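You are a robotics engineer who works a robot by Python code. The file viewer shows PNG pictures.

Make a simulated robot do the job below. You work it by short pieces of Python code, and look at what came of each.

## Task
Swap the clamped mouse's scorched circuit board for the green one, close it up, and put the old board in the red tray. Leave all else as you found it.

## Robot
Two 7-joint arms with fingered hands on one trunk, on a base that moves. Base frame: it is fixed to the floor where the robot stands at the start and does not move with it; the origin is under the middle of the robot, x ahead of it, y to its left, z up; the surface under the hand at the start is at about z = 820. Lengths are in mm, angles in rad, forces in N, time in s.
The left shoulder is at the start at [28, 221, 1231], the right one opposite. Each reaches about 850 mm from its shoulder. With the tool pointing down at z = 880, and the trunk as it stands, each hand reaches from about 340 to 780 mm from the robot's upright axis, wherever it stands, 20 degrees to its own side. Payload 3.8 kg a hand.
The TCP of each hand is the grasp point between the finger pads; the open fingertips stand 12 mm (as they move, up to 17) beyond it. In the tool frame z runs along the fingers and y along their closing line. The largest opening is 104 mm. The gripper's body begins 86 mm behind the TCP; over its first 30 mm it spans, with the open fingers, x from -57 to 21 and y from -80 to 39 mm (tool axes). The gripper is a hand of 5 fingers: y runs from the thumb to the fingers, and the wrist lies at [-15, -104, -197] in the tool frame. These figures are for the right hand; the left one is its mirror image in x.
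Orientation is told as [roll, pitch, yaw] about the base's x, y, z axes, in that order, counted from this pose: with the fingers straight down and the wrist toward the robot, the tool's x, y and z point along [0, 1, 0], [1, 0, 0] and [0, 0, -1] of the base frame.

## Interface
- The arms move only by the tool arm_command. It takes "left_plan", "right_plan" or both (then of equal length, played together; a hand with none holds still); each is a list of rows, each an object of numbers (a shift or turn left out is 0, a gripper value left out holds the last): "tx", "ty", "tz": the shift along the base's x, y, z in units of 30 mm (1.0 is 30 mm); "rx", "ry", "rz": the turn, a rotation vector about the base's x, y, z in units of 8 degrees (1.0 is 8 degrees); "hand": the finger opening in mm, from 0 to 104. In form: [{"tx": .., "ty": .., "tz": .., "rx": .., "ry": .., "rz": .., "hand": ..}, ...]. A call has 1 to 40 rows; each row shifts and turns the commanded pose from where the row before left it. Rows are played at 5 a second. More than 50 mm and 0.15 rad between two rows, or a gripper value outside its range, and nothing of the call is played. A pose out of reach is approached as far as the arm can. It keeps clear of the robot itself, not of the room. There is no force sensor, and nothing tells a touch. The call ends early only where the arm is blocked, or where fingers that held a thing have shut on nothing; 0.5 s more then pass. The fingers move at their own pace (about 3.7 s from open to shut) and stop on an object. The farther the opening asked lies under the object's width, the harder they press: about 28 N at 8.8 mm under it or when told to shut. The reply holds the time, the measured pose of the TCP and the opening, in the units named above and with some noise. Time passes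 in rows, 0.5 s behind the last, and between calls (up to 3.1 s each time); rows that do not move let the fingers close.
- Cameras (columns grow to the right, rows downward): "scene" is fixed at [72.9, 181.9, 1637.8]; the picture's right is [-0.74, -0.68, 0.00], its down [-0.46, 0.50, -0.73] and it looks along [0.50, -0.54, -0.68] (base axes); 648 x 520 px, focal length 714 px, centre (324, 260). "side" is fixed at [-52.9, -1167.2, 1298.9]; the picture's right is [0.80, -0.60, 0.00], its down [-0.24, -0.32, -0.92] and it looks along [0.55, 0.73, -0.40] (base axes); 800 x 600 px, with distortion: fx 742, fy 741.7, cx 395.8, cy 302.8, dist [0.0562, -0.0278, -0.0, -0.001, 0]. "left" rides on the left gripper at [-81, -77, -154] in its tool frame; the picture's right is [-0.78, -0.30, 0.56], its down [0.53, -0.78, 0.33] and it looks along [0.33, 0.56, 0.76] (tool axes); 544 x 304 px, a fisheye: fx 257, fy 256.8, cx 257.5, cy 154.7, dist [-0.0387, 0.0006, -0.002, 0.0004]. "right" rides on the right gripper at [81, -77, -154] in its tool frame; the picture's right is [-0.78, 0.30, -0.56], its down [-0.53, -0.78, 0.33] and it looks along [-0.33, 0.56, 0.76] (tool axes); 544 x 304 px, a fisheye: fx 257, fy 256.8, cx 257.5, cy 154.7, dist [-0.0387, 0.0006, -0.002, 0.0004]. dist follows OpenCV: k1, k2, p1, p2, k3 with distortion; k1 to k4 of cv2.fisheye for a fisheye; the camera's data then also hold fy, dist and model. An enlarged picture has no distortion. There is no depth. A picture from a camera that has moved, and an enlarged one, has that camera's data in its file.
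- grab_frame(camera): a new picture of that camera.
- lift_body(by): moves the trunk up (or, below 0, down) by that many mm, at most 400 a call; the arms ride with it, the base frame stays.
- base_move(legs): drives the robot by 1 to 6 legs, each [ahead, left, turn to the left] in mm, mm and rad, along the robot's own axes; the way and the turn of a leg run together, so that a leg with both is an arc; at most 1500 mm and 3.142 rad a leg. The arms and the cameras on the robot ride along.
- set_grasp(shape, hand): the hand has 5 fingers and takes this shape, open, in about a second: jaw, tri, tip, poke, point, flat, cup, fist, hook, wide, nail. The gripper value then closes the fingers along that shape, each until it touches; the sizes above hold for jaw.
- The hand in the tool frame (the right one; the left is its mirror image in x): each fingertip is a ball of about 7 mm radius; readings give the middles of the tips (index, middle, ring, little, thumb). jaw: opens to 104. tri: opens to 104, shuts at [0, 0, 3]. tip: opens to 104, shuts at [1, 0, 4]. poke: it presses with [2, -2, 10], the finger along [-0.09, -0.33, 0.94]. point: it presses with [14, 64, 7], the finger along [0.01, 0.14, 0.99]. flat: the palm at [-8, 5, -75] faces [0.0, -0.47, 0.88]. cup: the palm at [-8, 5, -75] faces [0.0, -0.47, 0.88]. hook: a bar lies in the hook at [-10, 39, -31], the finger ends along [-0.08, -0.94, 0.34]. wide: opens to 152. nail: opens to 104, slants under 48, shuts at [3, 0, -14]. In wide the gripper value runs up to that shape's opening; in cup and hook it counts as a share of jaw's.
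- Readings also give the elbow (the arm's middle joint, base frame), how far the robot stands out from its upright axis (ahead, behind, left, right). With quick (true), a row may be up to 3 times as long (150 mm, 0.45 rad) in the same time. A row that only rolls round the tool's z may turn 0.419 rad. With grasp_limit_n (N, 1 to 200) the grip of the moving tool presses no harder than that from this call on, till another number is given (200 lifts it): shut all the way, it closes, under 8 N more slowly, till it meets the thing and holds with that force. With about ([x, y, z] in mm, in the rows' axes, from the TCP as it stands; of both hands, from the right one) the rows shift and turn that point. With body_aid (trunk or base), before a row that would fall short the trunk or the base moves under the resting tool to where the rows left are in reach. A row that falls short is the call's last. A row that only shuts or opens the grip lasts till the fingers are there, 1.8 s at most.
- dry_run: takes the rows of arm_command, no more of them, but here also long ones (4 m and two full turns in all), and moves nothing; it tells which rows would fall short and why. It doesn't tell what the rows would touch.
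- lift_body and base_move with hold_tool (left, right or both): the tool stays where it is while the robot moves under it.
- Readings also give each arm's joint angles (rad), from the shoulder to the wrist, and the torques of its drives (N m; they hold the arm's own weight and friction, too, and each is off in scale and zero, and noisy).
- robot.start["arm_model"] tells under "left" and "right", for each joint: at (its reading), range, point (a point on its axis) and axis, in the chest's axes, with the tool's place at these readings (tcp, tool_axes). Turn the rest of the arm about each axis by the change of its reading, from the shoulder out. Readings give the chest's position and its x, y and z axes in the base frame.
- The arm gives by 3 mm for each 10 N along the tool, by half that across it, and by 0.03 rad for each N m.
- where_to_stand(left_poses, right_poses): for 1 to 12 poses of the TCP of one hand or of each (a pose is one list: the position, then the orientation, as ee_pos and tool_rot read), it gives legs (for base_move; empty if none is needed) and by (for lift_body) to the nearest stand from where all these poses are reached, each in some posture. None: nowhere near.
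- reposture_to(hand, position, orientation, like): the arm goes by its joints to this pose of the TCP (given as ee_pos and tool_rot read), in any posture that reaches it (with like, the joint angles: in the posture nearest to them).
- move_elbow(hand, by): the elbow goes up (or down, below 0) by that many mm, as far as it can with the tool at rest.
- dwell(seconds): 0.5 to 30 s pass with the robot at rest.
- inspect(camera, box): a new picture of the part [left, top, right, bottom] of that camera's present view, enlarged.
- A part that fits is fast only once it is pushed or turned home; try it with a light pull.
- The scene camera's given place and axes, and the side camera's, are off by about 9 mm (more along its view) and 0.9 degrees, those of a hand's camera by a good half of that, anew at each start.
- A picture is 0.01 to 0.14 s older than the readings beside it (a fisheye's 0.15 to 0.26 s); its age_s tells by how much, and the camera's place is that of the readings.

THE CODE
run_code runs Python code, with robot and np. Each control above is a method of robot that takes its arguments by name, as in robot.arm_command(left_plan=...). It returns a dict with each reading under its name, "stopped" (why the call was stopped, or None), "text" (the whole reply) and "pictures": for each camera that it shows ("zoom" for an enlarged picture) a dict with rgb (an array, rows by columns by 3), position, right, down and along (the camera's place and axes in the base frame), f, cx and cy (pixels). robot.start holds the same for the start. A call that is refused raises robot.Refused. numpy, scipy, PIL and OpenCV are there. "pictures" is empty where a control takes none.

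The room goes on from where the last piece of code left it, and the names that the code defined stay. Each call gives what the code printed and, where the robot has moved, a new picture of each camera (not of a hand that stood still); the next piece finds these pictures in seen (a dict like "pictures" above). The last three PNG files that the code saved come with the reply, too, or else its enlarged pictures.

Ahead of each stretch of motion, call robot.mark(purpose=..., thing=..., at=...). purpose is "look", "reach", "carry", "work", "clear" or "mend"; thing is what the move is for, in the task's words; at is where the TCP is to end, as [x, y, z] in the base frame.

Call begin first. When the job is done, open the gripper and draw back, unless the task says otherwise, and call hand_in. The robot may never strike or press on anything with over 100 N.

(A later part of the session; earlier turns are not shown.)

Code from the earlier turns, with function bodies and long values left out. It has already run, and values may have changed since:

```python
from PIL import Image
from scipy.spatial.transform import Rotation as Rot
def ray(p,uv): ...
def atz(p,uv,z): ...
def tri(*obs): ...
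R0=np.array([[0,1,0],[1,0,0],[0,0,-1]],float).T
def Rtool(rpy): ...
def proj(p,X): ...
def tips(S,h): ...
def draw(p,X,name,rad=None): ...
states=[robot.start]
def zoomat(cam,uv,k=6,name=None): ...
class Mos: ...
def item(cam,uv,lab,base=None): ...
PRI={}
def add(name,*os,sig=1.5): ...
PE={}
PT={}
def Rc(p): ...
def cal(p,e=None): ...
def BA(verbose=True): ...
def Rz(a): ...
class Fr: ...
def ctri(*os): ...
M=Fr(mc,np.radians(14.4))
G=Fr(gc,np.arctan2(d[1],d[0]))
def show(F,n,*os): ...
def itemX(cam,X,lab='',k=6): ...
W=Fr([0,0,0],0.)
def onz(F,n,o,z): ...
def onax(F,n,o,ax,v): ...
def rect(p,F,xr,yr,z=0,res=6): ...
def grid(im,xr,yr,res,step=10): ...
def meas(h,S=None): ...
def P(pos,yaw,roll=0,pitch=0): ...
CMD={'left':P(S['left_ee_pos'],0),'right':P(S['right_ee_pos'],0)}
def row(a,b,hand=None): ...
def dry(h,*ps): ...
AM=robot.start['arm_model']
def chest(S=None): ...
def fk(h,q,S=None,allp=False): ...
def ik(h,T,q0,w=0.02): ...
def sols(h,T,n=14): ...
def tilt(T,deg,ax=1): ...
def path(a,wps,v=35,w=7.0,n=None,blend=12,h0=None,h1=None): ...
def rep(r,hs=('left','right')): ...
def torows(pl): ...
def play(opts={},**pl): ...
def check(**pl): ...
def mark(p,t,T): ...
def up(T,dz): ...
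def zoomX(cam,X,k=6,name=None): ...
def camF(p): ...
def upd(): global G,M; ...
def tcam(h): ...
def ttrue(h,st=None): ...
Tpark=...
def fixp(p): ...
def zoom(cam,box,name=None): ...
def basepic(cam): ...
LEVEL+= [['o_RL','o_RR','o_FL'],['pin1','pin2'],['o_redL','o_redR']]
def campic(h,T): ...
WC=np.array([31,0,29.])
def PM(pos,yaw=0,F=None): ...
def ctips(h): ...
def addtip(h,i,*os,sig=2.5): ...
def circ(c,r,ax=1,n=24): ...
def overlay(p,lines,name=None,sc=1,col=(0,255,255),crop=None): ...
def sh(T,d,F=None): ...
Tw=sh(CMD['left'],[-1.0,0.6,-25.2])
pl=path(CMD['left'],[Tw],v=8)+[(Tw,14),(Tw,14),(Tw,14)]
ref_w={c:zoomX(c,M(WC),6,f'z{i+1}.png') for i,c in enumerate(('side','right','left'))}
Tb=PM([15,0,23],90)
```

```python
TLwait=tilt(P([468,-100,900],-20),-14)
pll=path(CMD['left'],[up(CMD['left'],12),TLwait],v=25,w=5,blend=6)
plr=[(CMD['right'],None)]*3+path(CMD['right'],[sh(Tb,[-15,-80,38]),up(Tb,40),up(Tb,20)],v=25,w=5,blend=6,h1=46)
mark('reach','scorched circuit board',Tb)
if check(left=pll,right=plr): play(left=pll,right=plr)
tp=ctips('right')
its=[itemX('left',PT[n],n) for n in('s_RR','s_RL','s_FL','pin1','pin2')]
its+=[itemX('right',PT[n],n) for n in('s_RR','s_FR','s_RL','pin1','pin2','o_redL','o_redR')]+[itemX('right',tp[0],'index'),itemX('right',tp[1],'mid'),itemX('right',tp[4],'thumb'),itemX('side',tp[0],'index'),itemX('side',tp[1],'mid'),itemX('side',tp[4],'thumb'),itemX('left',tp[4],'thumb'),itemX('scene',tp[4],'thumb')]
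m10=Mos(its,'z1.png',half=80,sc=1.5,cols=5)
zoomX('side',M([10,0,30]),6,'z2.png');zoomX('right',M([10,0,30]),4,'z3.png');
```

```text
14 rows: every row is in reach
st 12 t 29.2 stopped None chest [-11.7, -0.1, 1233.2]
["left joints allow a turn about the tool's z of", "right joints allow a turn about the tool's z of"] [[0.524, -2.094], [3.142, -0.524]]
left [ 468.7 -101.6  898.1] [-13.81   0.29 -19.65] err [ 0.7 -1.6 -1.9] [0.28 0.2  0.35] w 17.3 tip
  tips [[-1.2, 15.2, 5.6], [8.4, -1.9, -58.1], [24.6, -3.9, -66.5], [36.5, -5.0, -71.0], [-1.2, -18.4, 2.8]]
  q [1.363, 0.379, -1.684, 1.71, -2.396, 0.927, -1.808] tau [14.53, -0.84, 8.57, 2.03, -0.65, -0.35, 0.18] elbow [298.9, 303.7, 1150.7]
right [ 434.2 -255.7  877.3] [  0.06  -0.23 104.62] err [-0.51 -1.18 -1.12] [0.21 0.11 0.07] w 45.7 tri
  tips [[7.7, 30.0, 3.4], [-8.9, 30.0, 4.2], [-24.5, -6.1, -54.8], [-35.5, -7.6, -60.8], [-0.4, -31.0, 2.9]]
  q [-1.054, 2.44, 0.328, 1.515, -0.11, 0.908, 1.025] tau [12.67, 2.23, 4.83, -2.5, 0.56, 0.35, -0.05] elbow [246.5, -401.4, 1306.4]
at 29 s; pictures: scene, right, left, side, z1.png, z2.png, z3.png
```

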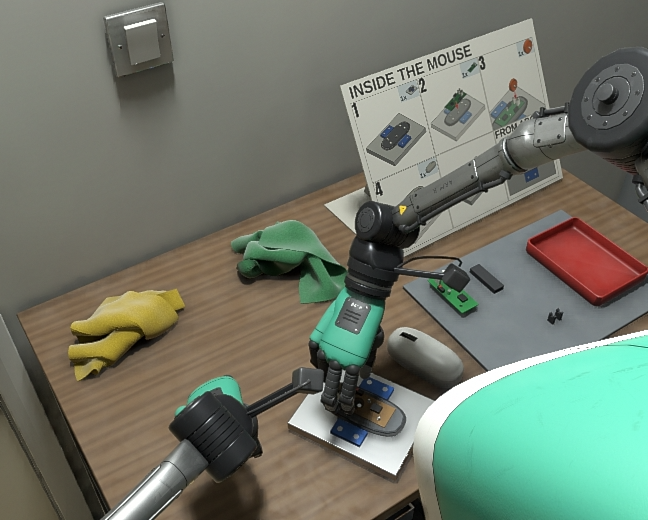

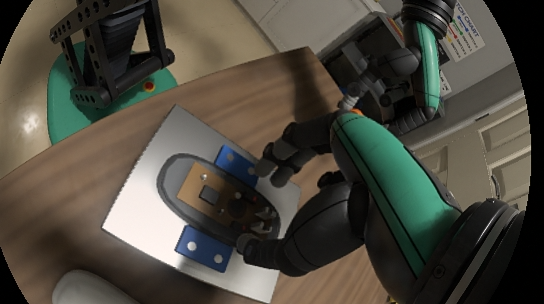

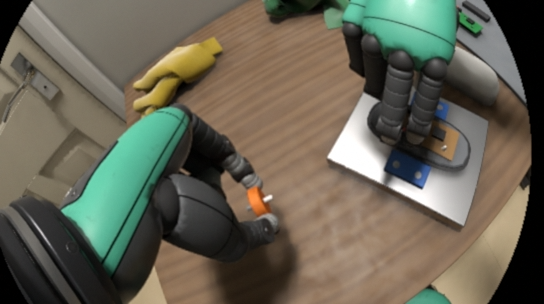

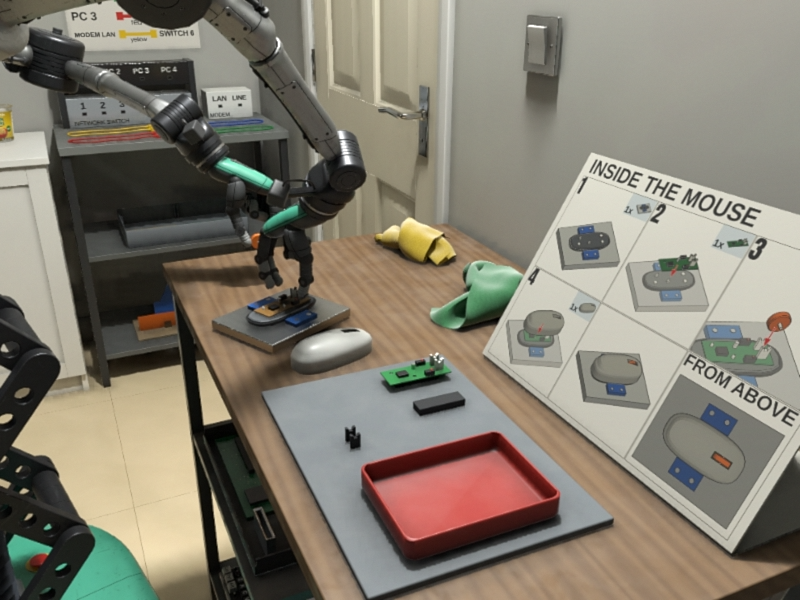

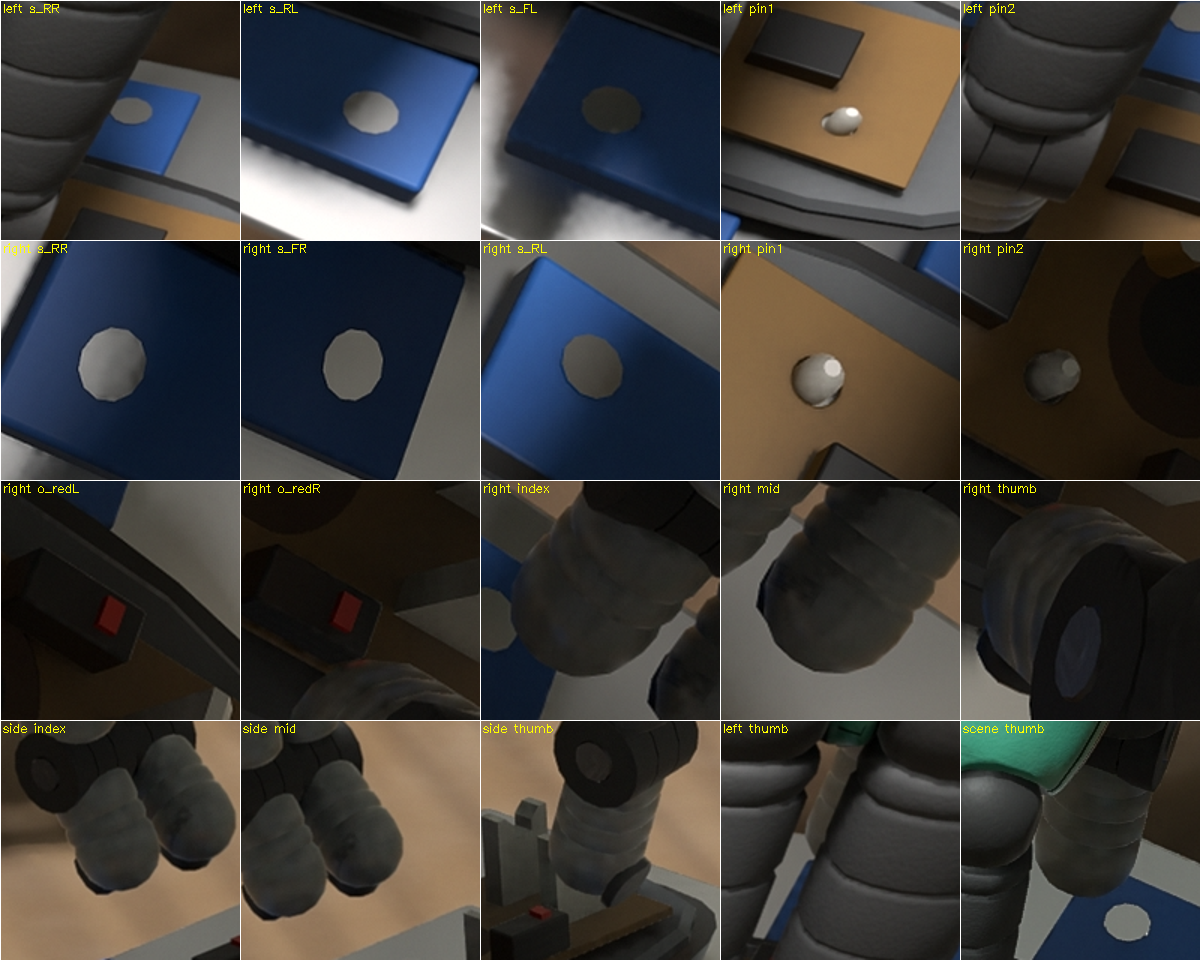

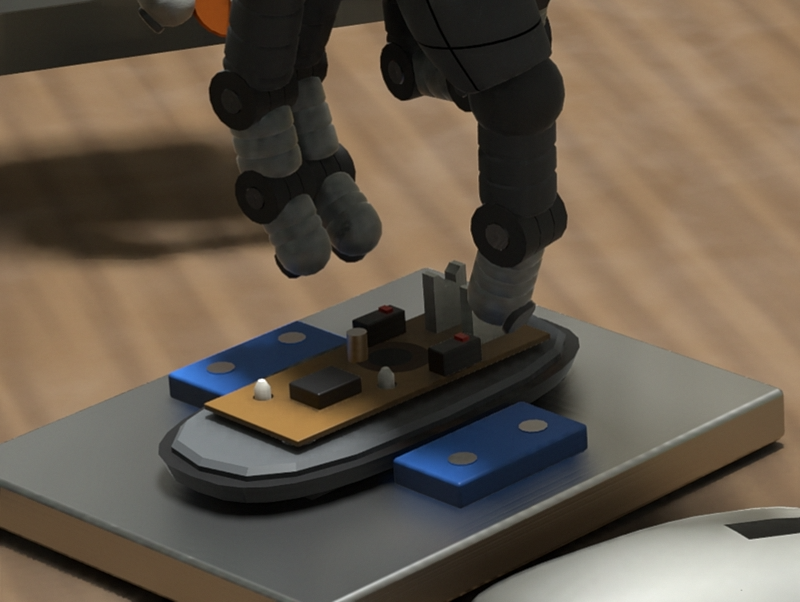

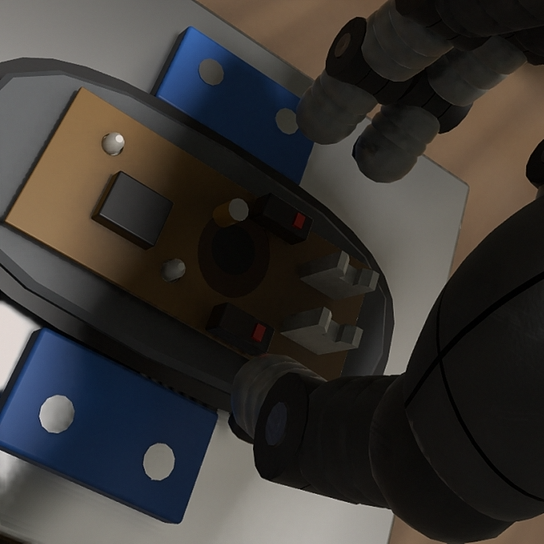

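```python
add('s_RR',m10(131.5,110.5),m10(112,364),sig=.8);add('s_RL',m10(371,111.5),m10(592.5,365.5),sig=.8);add('s_FL',m10(611,110),sig=.8);add('s_FR',m10(353,364.5),sig=.8)
add('pin1',m10(852,112),m10(833,368),sig=.8);add('pin2',m10(1070.5,367.5),sig=.8)
add('o2_redL',m10(113,614),sig=.8);add('o2_redR',m10(348,610),m10(541,910),sig=.8);LEVEL[-1]+=['o2_redL','o2_redR']
addtip('right',0,m10(583,603),m10(118,850));addtip('right',1,m10(832,603),m10(362,846));addtip('right',4,m10(598,847),m10(1087,846));addtip('right',4,m10(1073,598),sig=5)
BA(['tip_right0_12','pin']);upd()
for k in('tip_right0_12','tip_right1_12','tip_right4_12'): print(k,M.inv(PT[k]),M.inv(PRI[k][0]))
for k in('o2_redL','o_redL','o2_redR','o_redR'): print(k,M.inv(PT[k]))
print(PE[('right',12)],PE[('left',12)])
def gam(im,g=0.6): return (255*(im/255.)**g).astype(np.uint8)
WH=Tw.I*Fr(M([30.8,0,28.8]),M.R)
WHEEL=[circ([0,y,0],r) for y,r in((-3.9,11.2),(3.9,11.2),(-2.9,12.5),(2.9,12.5),(-10,2),(10,2))]
Wn=CMD['left']*WH
def box(c,s):
    c=np.array(c,float);s=np.array(s)/2;q=np.array([[-1,-1],[1,-1],[1,1],[-1,1],[-1,-1]])
    L=[c+s*np.c_[q,np.full(5,z)] for z in(-1,1)];return L+[np.array([L[0][i],L[1][i]]) for i in range(4)]
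BOARD=box([0,0,-.8],[84,34,1.6])+box([13,13.7,3.25],[12.8,5.8,6.5])+box([13,-13.7,3.25],[12.8,5.8,6.5])+[circ([-30,9,0],2.5,2),circ([-6,-9,0],2.5,2)]+box([29,6.8,8],[11,4,16])+box([29,-6.8,8],[11,4,16])
B0=Fr([2,0,15],0.)
a=overlay(zoomX('left',Wn.o),[Wn(L) for L in WHEEL],sc=2,crop=(Wn.o,220))
Image.fromarray(a).save('z1.png')
p=zoomX('right',M([10,0,20]),5);p['rgb']=gam(p['rgb']);overlay(p,[(M*B0)(L) for L in BOARD],'z2.png',sc=2);
p=zoomX('side',M([10,0,20]),6);p['rgb']=gam(p['rgb']);overlay(p,[(M*B0)(L) for L in BOARD],'z3.png',sc=2,crop=(M([5,0,20]),420));
```

```text
cost 52.13442893986624 257
scene [ -5.59 -15.34 -17.44   0.89  -2.12  -5.08] [1.74 1.71 1.39 1.59 1.7  1.6 ]
side [-4.49 -3.38 -2.24  1.98 -2.45  5.72] [1.41 1.6  1.55 1.71 1.44 1.93]
left [-8.03 11.81  6.14 -2.35 -1.8   0.7 ] [3.6  2.79 2.04 0.72 0.87 0.77]
right [ 6.93  0.22  1.97 -3.23 -1.45  1.56] [1.92 1.69 1.54 0.49 0.53 0.5 ]
pin1 [ 390.8  -256.89  855.54] [0.28 0.31 0.42] [0.75 0.71 0.48 0.16 0.23 0.33 0.8 ]
pin2 [ 418.51 -268.19  855.57] [0.29 0.31 0.42] [0.78 0.47 0.13 0.07 0.4 ]
tip_right0_12 [ 419.21 -227.22  874.13] [0.45 0.66 0.72] [0.81 2.33]
Fr([ 420.12 -258.43  835.84], rpy_deg [ 0.    0.   14.55]) Fr([ 465.46 -521.57  839.98], rpy_deg [  0.     0.   -13.45])
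tip_right0_12 [ 6.96 30.44 38.29] [ 7.41 30.12 39.18]
tip_right1_12 [24.17 30.47 38.04] [24.01 30.12 38.38]
tip_right4_12 [ 14.87 -30.77  39.43] [ 15.51 -30.88  39.68]
o2_redL [17.26 13.02 22.72]
o_redL [16.93 13.74 22.7 ]
o2_redR [ 16.85 -14.32  22.72]
o_redR [ 16.96 -13.69  22.74]
[ 0.54  0.83 -0.07  0.42 -0.26 -0.2 ] [-0.85 -1.11  0.8  -0.19  0.36  0.37]
at 29 s; pictures: z1.png, z2.png, z3.png
```

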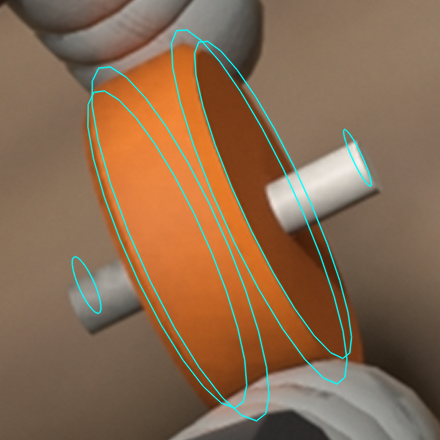

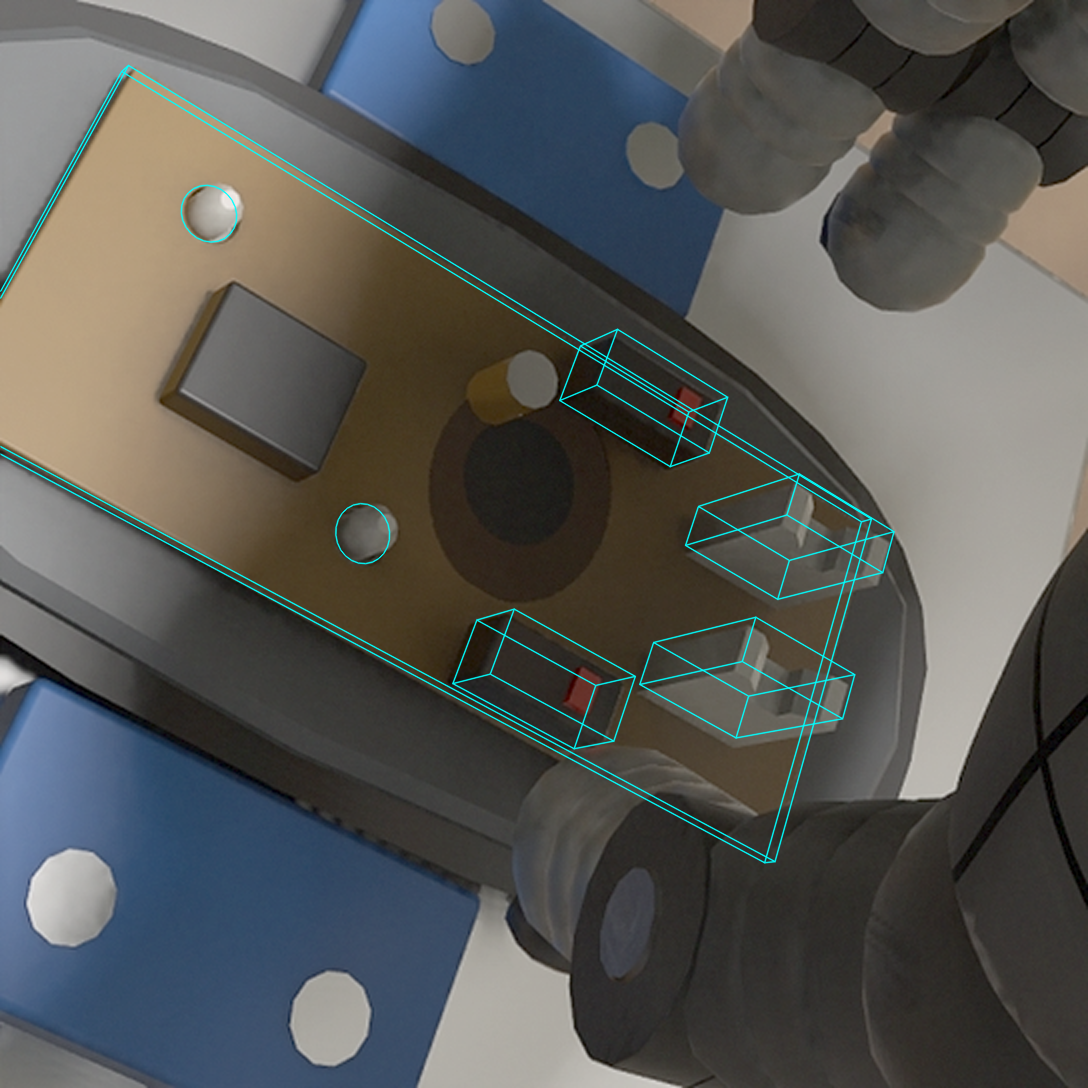

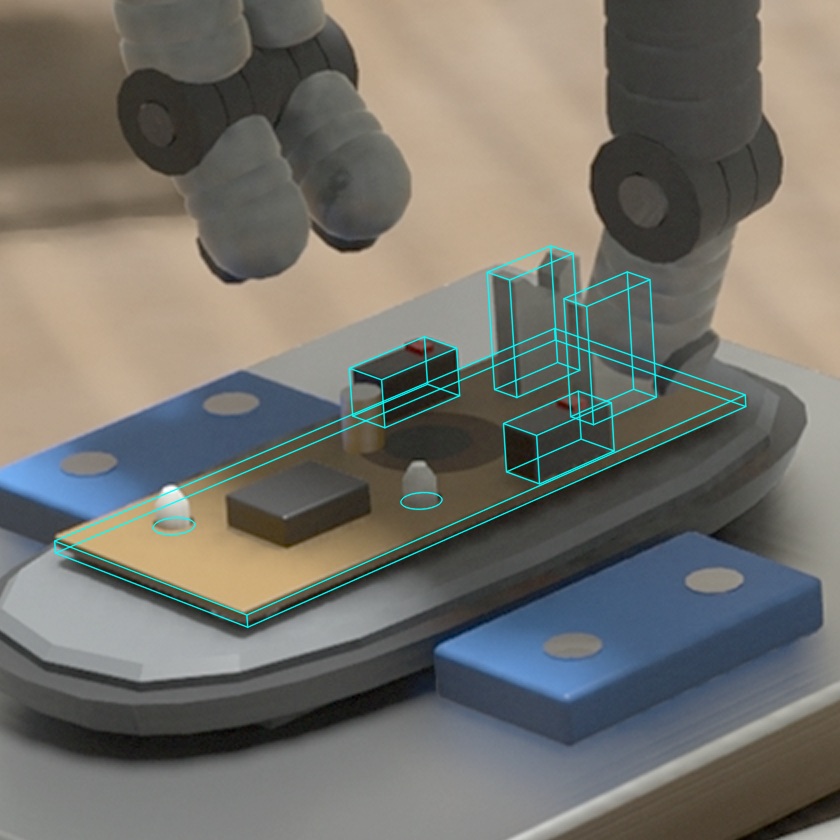

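```python
Tb=sh(CMD['right'],[-0.2,-0.7,-18.2])
mark('reach','scorched circuit board',Tb)
pl=path(CMD['right'],[Tb],v=7)+[(Tb,22)]*3
if check(right=pl): play(dict(grasp_limit_n=7.5),right=pl)
def views(X,cams=('side','right','left'),k=(6,5,6),g=0.7):
    out={}
    for i,c in enumerate(cams):
        p=zoomX(c,X,k[i]);out[c]=p;Image.fromarray(gam(p['rgb'],g)).save(f'z{i+1}.png')
    return out
ref_b=views(M([5,0,20]))
print(states[-1]['left_width'],states[-1]['left_fingertips'])
```

```text
8 rows: every row is in reach
st 13 t 31.9 stopped None chest [-11.8, 0.1, 1233.2]
["right joints allow a turn about the tool's z of"] [[2.967, -0.175]]
right [ 434.1 -256.9  859.7] [  0.06  -0.23 104.62] err [-0.59 -1.65 -0.52] [0.21 0.11 0.07] w 30.4 tri
  tips [[9.4, 22.4, 3.9], [-9.7, 22.4, 3.9], [-25.0, -6.5, -62.4], [-36.1, -6.7, -69.4], [0.0, -22.1, 2.9]]
  q [-1.11, 2.445, 0.346, 1.485, -0.101, 0.894, 1.0] tau [12.4, 2.55, 4.26, -2.09, 0.61, 0.38, 0.03] elbow [248.9, -399.3, 1293.2]
18.3 [[-1.2, 15.2, 5.6], [8.4, -1.9, -58.1], [24.6, -3.9, -66.5], [36.5, -5.0, -71.0], [-1.2, -18.4, 2.8]]
at 32 s; pictures: scene, right, side, z1.png, z2.png, z3.png
```

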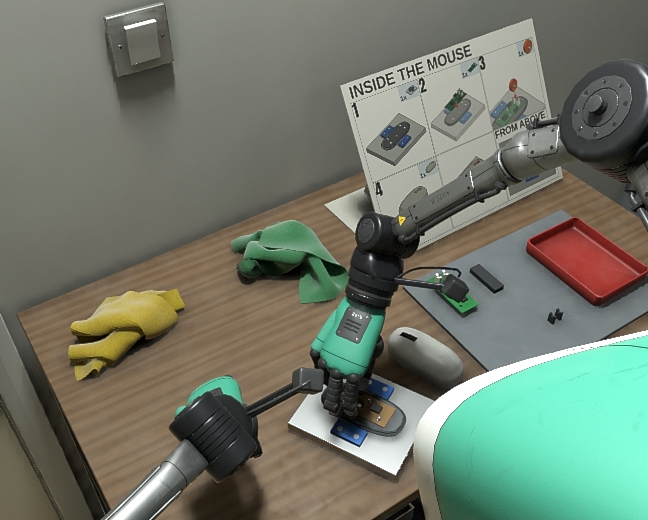

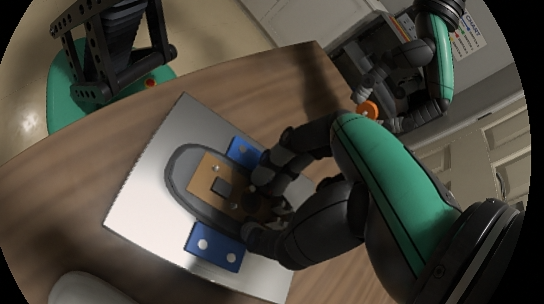

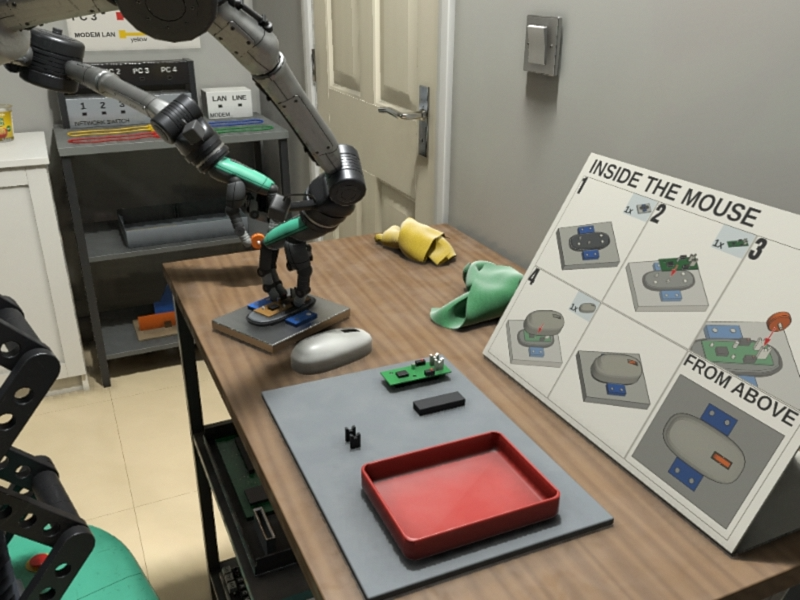

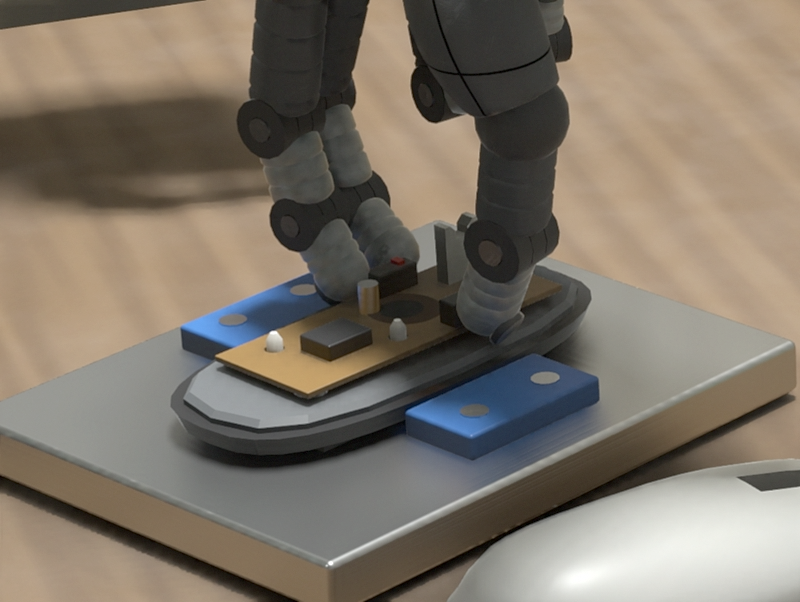

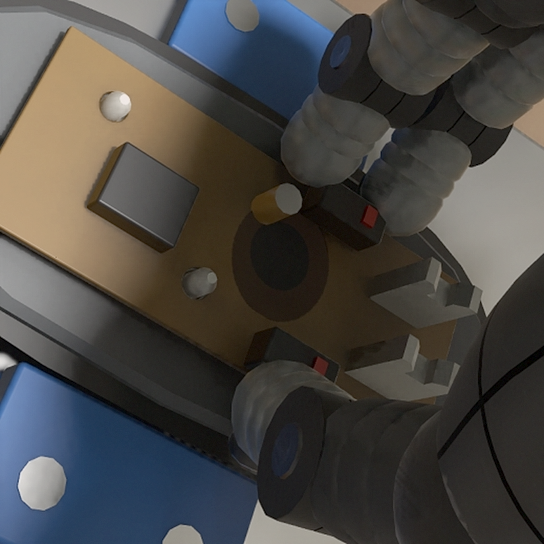

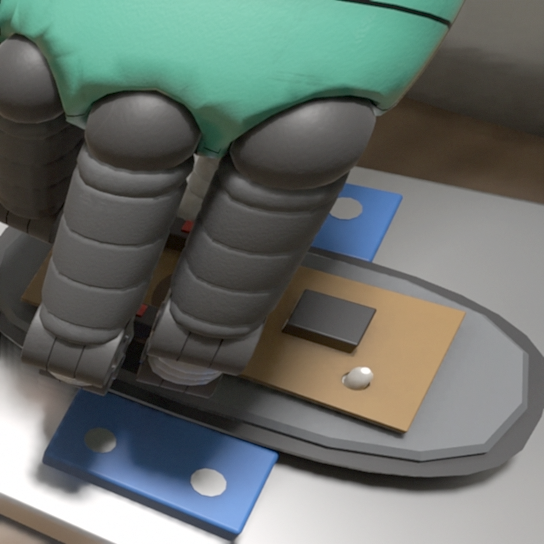

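```python
mark('work','scorched circuit board',up(Tb,14))
play(right=path(CMD['right'],[up(Tb,14)],v=3))
ref_b2=views(M([5,0,30]))
```

```text
st 14 t 33.6 stopped None chest [-11.7, 0.1, 1233.2]
["right joints allow a turn about the tool's z of"] [[3.142, -0.349]]
right [ 435.3 -256.7  873.4] [  0.06  -0.23 104.62] err [ 0.61 -1.45 -0.82] [0.21 0.11 0.07] w 30.4 tri
  tips [[9.4, 22.4, 3.9], [-9.7, 22.4, 3.9], [-24.2, -4.2, -66.2], [-36.7, -6.1, -70.3], [1.5, -21.8, 3.0]]
  q [-1.066, 2.44, 0.332, 1.506, -0.106, 0.908, 1.016] tau [13.14, 2.77, 4.75, -2.72, 0.6, 0.5, 0.04] elbow [243.7, -400.5, 1304.7]
at 34 s; pictures: scene, right, side, z1.png, z2.png, z3.png
```

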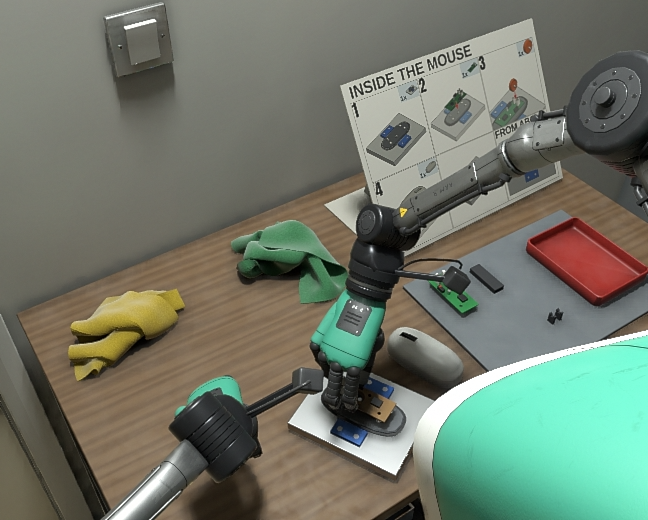

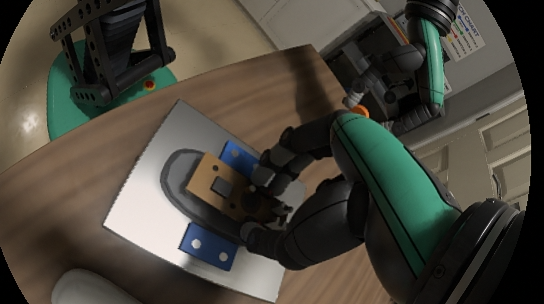

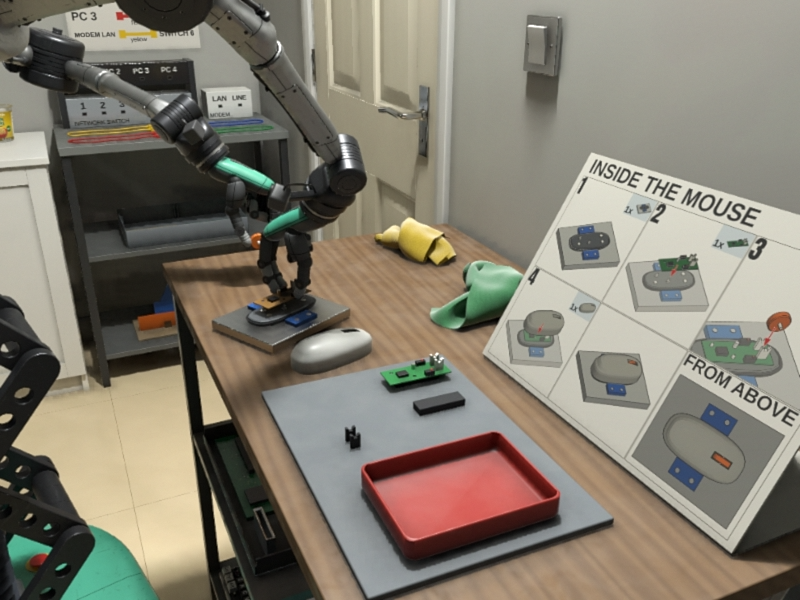

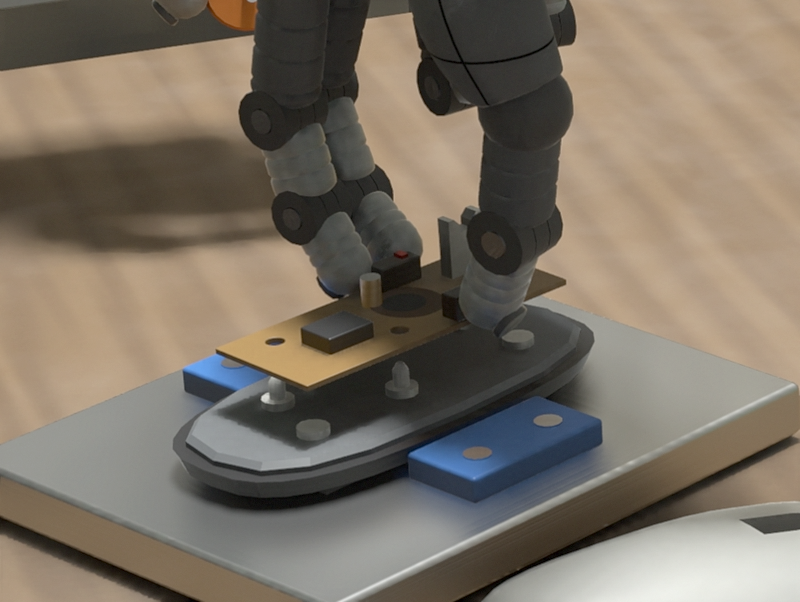

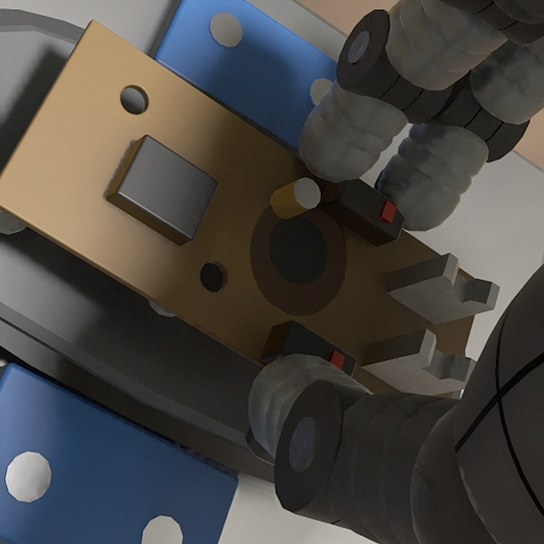

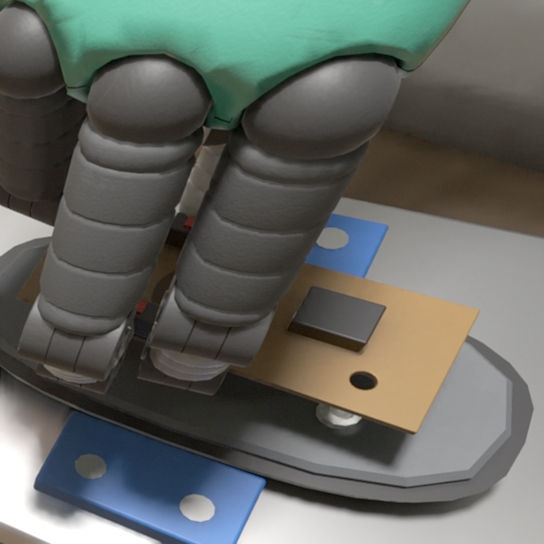

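```python
pt=zoom('scene',[515,205,648,315],'z1.png');ps=zoom('side',[345,410,575,580],'z2.png')
for yaw in(-14,0,15,30,45):
    Tt=P([352,-728,841],yaw);Tt=Fr(Tt([-13,0,0]),Tt.R)
    Tg=PM([13,0,8],90,G)
    p1=path(CMD['right'],[up(CMD['right'],28),up(Tt,62),Tt],v=38)
    p2=path(Tt,[up(Tt,55),up(Tg,50),Tg],v=40,w=8)
    print(yaw,end=' ');check(right=p1);check(right=(p1+p2)[:40]);print(len(p1+p2))
```

```text
-14 21 rows: every row is in reach
37 rows: right hand would fall short: row 32, 33, 34, 35, 36, 37 (row 32: joint 1 at its end (1 is at the shoulder); short by 13.0 mm and 0.087 rad; the last pose is in reach with the trunk moved by -150.0 mm; with body_aid the robot looks for a place from which the rows are in reach)
37
0 19 rows: every row is in reach
33 rows: right hand would fall short: row 33 (row 33: the arm is stretched; short by 15.0 mm and 0.0 rad; the last pose is in reach with the trunk moved by -150.0 mm; with body_aid the robot looks for a place from which the rows are in reach)
33
15 17 rows: right hand would fall short: row 14, 15, 16, 17 (row 14: joint 1 at its end (1 is at the shoulder); short by 3.0 mm and 0.0 rad; the last pose is in reach with the trunk moved by -50.0 mm; with body_aid the robot looks for a place from which the rows are in reach)
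29 rows: right hand would fall short: row 14, 15, 16, 17, 28, 29 (row 14: joint 1 at its end (1 is at the shoulder); short by 3.0 mm and 0.0 rad; the last pose is in reach with the trunk moved by -150.0 mm; with body_aid the robot looks for a place from which the rows are in reach)
29
30 17 rows: right hand would fall short: row 13, 14, 15, 16, 17 (row 13: joint 1 at its end (1 is at the shoulder); short by 19.0 mm and 0.052 rad; the last pose is in reach with the trunk moved by -150.0 mm; with body_aid the robot looks for a place from which the rows are in reach)
28 rows: right hand would fall short: row 13, 14, 15, 16, 17, 28 (row 13: joint 1 at its end (1 is at the shoulder); short by 19.0 mm and 0.052 rad; the last pose is in reach with the trunk moved by -150.0 mm; with body_aid the robot looks for a place from which the rows are in reach)
28
45 17 rows: right hand would fall short: row 12, 13, 14, 15, 16, 17 (row 12: joint 1 at its end (1 is at the shoulder); short by 23.0 mm and 0.052 rad; no clear posture reaches the last pose from here; it does with the base 0.0 mm ahead and -100.0 to the left and the trunk moved by -150.0; with body_aid the robot looks for a place from which the rows are in reach)
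28 rows: right hand would fall short: row 12, 13, 14, 15, 16, 17 (row 12: joint 1 at its end (1 is at the shoulder); short by 23.0 mm and 0.052 rad; the last pose is in reach with the trunk moved by -150.0 mm; with body_aid the robot looks for a place from which the rows are in reach)
28
at 34 s; pictures: scene, side, z1.png, z2.png
```

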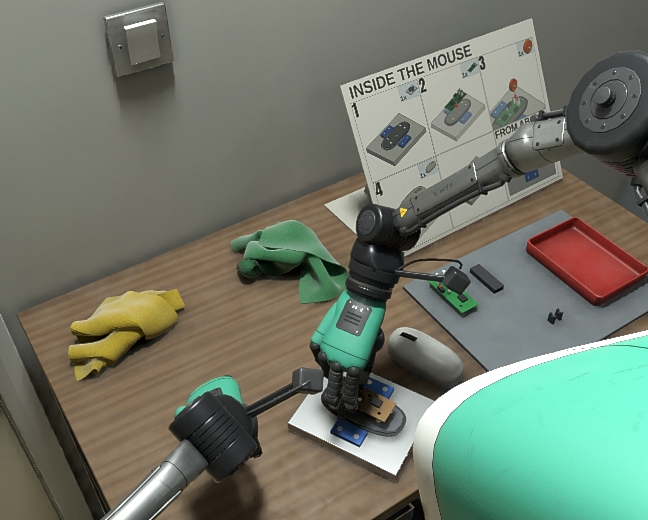

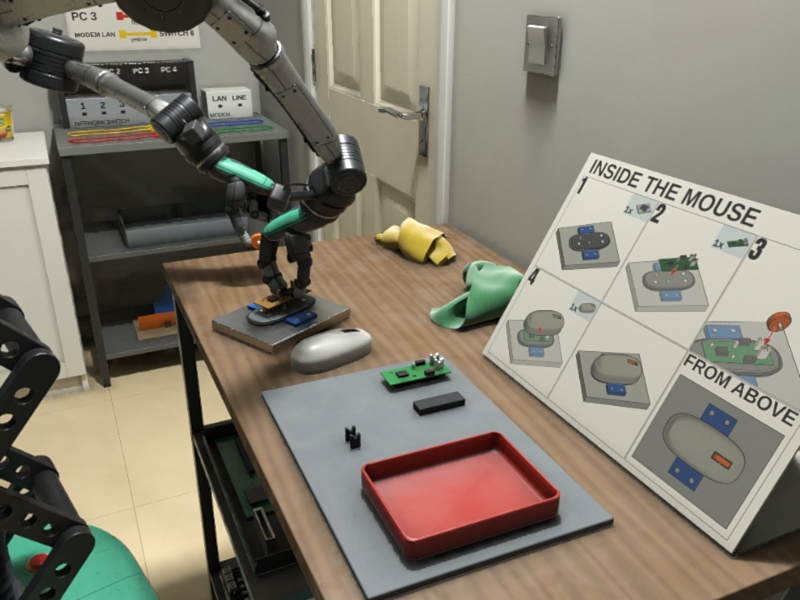

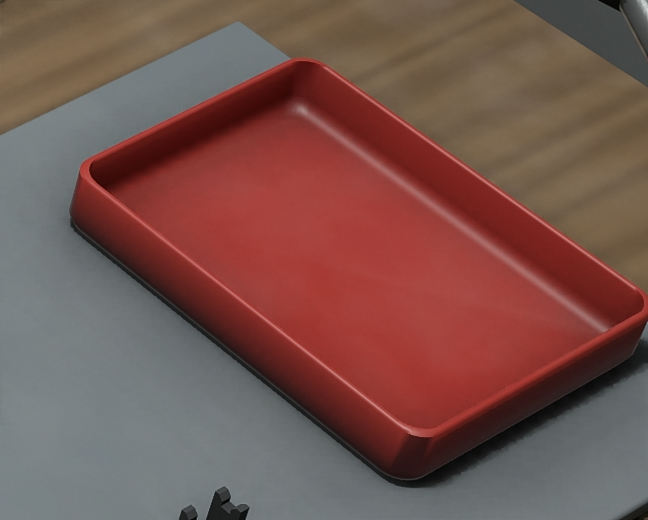

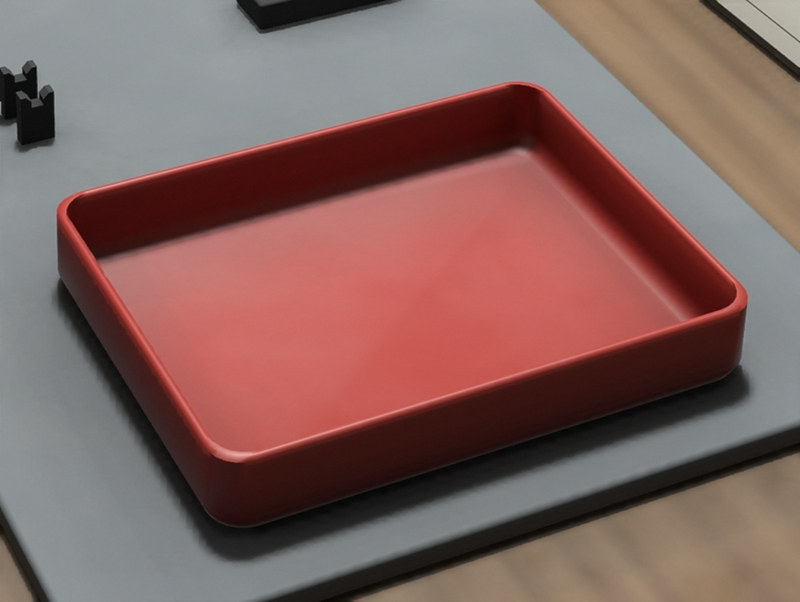

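```python
c=[show(W,n,(pt,a),(ps,b)) for n,a,b in(('RL',(418,434),(68,201)),('FL',(86,165),(529,86)),('FR',(307,61),(741,299)),('RR',(645,303),(222,455)))]
tc=np.mean(c,0);print(tc)
show(W,'floor FR',(pt,(301,110)),(ps,(712,352)))
Tg=PM([13,0,8],90,G)
def p6(T): return [float(x) for x in np.r_[T.o,Rot.from_matrix(T.R@R0.T).as_euler('xyz')]]
Tt=P([352,-728,841],30);Tt=Fr(Tt([-13,0,0]),Tt.R)
print(robot.where_to_stand(left_poses=[p6(Tw),p6(TLwait)],right_poses=[p6(Tg),p6(Tt),p6(Tb),p6(Tpark)])['text'])
import copy
def scan(h,T,dz,q0):
    s=states[-1];old=s['chest position'];s['chest position']=[old[0],old[1],old[2]+dz]
    rg=np.array(AM[h]['range']);q,e=ik(h,T,np.array(q0));el=fk(h,q,allp=True)[1][3];s['chest position']=old
    print(h,dz,q,'err',round(e,1),'elbow',el.round())
for dz in(-80,-110,-140,-170):
    scan('right',Tg,dz,[-0.9,2.2,0.2,1.0,0,1.1,.9]);scan('right',Tt,dz,[-0.9,2.0,0.2,1.0,0,1.1,.9]);scan('left',Tw,dz,states[10]['left_joint angles'])
```

```text
RL [ 291.95 -658.44  853.04] [0.74 0.74]
FL [ 438.71 -695.27  853.84] [0.76 0.76]
FR [ 413.01 -802.67  852.95] [0.16 0.16]
RR [ 265.19 -766.6   853.08] [0.87 0.87]
[ 352.21 -730.75  853.23]
floor FR [ 408.26 -798.6   834.79] [0.2 0.2]
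legs: [[0.0, -150.0, 0.0]]
by: -200.0
right -80 [-1.12  2.3   0.    0.83  0.28  1.32  0.94] err 15.6 elbow [ 220. -438. 1197.]
right -80 [-1.12  1.88  0.    0.58  0.29  1.19  1.28] err 26.6 elbow [ 122. -499. 1157.]
left -80 [ 1.31 -0.29 -1.55  1.23 -2.59  1.5  -1.27] err 0.0 elbow [ 285.  111. 1064.]
right -110 [-1.12  2.32  0.    0.75  0.28  1.42  0.98] err 5.9 elbow [ 223. -435. 1168.]
right -110 [-1.12  1.9   0.    0.5   0.28  1.28  1.32] err 19.4 elbow [ 126. -497. 1129.]
left -110 [ 1.32 -0.29 -1.47  1.26 -2.6   1.56 -1.31] err 0.0 elbow [ 287.  110. 1039.]
right -140 [-1.1   2.31  0.04  0.7   0.22  1.48  1.03] err 0.0 elbow [ 221. -436. 1143.]
right -140 [-1.12  1.92  0.    0.42  0.28  1.36  1.36] err 14.1 elbow [ 130. -496. 1101.]
left -140 [ 1.32 -0.3  -1.39  1.28 -2.62  1.63 -1.37] err 0.0 elbow [ 287.  108. 1013.]
right -170 [-1.01  2.28  0.1   0.72  0.11  1.51  1.09] err 0.0 elbow [ 211. -440. 1126.]
right -170 [-1.12  1.93  0.    0.34  0.28  1.44  1.4 ] err 10.7 elbow [ 135. -494. 1072.]
left -170 [ 1.35 -0.31 -1.33  1.28 -2.61  1.68 -1.4 ] err 0.0 elbow [289. 105. 993.]
at 34 s; pictures: scene, side
```

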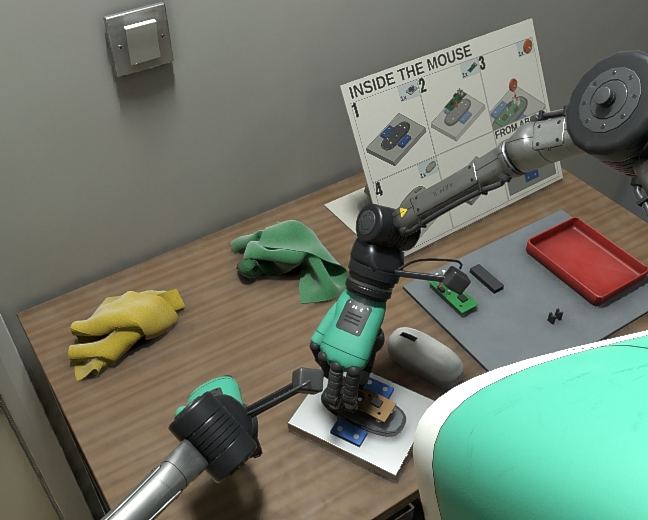

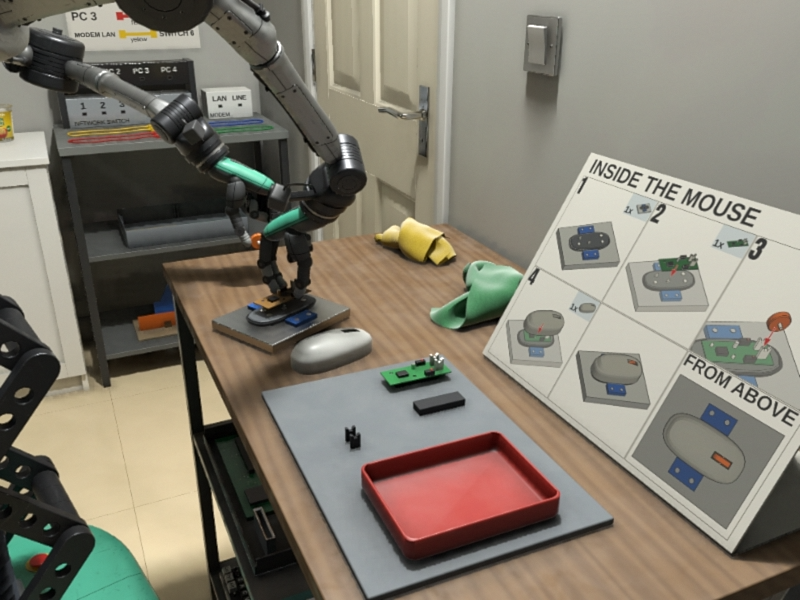

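```python
Tt=P([350,-730,843],10);Tt=Fr(Tt([-13,0,0]),Tt.R)
mark('carry','scorched circuit board',Tt)
play(right=path(CMD['right'],[up(CMD['right'],14),sh(CMD['right'],[0,-40,34])],v=20,blend=8))
r=robot.lift_body(by=-160,hold_tool='both');rep(r);print(r['text'])
for yaw in(0,10,20,30):
    Tt=P([350,-730,841],yaw);Tt=Fr(Tt([-13,0,0]),Tt.R)
    p1=path(CMD['right'],[up(Tt,62),Tt],v=38)
    p2=path(Tt,[up(Tt,55),up(Tg,50),up(Tg,-3)],v=40,w=8)
    print(yaw,end=' ');check(right=p1);check(right=(p1+p2)[:40]);print(len(p1+p2))
print({k:v for k,v in basepic('scene').items() if k!='rgb'})
```

```text
st 15 t 34.9 stopped None chest [-11.8, 0.1, 1233.2]
["right joints allow a turn about the tool's z of"] [[3.84, -0.698]]
right [ 445.1 -295.8  906.8] [  0.    -0.23 104.51] err [ 0.36 -1.84 -1.42] [ 0.22  0.06 -0.04] w 30.4 tri
  tips [[9.4, 22.4, 3.9], [-9.7, 22.4, 3.9], [-24.2, -4.2, -66.2], [-36.7, -6.1, -70.3], [1.5, -21.8, 3.0]]
  q [-0.988, 2.396, 0.29, 1.445, -0.126, 1.037, 1.007] tau [12.06, 3.73, 4.83, -2.87, 0.68, 0.43, -0.02] elbow [236.1, -414.6, 1314.7]
st 16 t 37.9 stopped None chest [40.9, 0.6, 1068.3]
left [ 467.7 -102.4  899.8] [-13.81   0.17 -19.65] err [-0.3 -2.4 -0.2] [0.24 0.1  0.35] w 18.3 tip
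  tips [[-1.2, 15.2, 5.6], [8.4, -1.9, -58.1], [24.6, -3.9, -66.5], [36.5, -5.0, -71.0], [-1.2, -18.4, 2.8]]
  q [1.737, 0.429, -1.407, 1.997, -2.129, 1.3, -1.81] tau [13.34, 0.43, 8.73, 0.84, -0.88, -0.43, 0.12] elbow [355.4, 316.0, 1042.2]
right [ 445.1 -295.4  907.3] [  0.    -0.23 104.62] err [ 0.36 -1.44 -0.92] [0.22 0.06 0.07] w 30.1 tri
  tips [[8.0, 21.8, 3.5], [-9.7, 22.4, 3.9], [-24.8, -4.2, -64.4], [-36.7, -6.1, -70.3], [0.2, -22.3, 3.0]]
  q [-0.145, 2.328, 0.075, 1.756, -0.201, 1.236, 1.248] tau [9.0, 6.77, 5.49, -3.84, 0.74, 0.07, -0.03] elbow [183.7, -431.8, 1232.5]
time_s: 37.9
left_ee_pos: [467.7, -102.4, 899.8]
left_tool_rot: [-0.241, 0.003, -0.343]
left_width: 18.3
left_shape: tip
left_fingertips: [[-1.2, 15.2, 5.6], [8.4, -1.9, -58.1], [24.6, -3.9, -66.5], [36.5, -5.0, -71.0], [-1.2, -18.4, 2.8]]
left_joint angles: [1.737, 0.429, -1.407, 1.997, -2.129, 1.3, -1.81]
left_joint torques: [13.34, 0.43, 8.73, 0.84, -0.88, -0.43, 0.12]
left_elbow: [355.4, 316.0, 1042.2]
right_ee_pos: [445.1, -295.4, 907.3]
right_tool_rot: [0.0, -0.004, 1.826]
right_width: 30.1
right_shape: tri
right_fingertips: [[8.0, 21.8, 3.5], [-9.7, 22.4, 3.9], [-24.8, -4.2, -64.4], [-36.7, -6.1, -70.3], [0.2, -22.3, 3.0]]
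right_joint angles: [-0.145, 2.328, 0.075, 1.756, -0.201, 1.236, 1.248]
right_joint torques: [9.0, 6.77, 5.49, -3.84, 0.74, 0.07, -0.03]
right_elbow: [183.7, -431.8, 1232.5]
trunk travel left (down, up): [-144.0, 312.0]
robot x, y, heading: [-1.0, 0.1, 0.004]
stands out: [532.0, 316.0, 370.0, 504.0]
chest position: [40.9, 0.6, 1068.3]
chest axes: [[0.969, 0.0, -0.2472], [0.0, 1.0, 0.0001], [0.2472, -0.0001, 0.969]]
0 19 rows: every row is in reach
33 rows: every row is in reach
33
10 17 rows: every row is in reach
30 rows: every row is in reach
30
20 16 rows: every row is in reach
28 rows: every row is in reach
28
30 16 rows: every row is in reach
27 rows: every row is in reach
27
{'position': array([  72.9,  181.9, 1637.8]), 'right': array([-0.74, -0.68,  0.  ]), 'down': array([-0.46,  0.5 , -0.73]), 'along': array([ 0.5 , -0.54, -0.68]), 'f': 714.3, 'cx': 324.0, 'cy': 260.0, 'age_s': 0.104, 'cam': 'scene', 'st': 16}
at 38 s; pictures: scene, right, side
```

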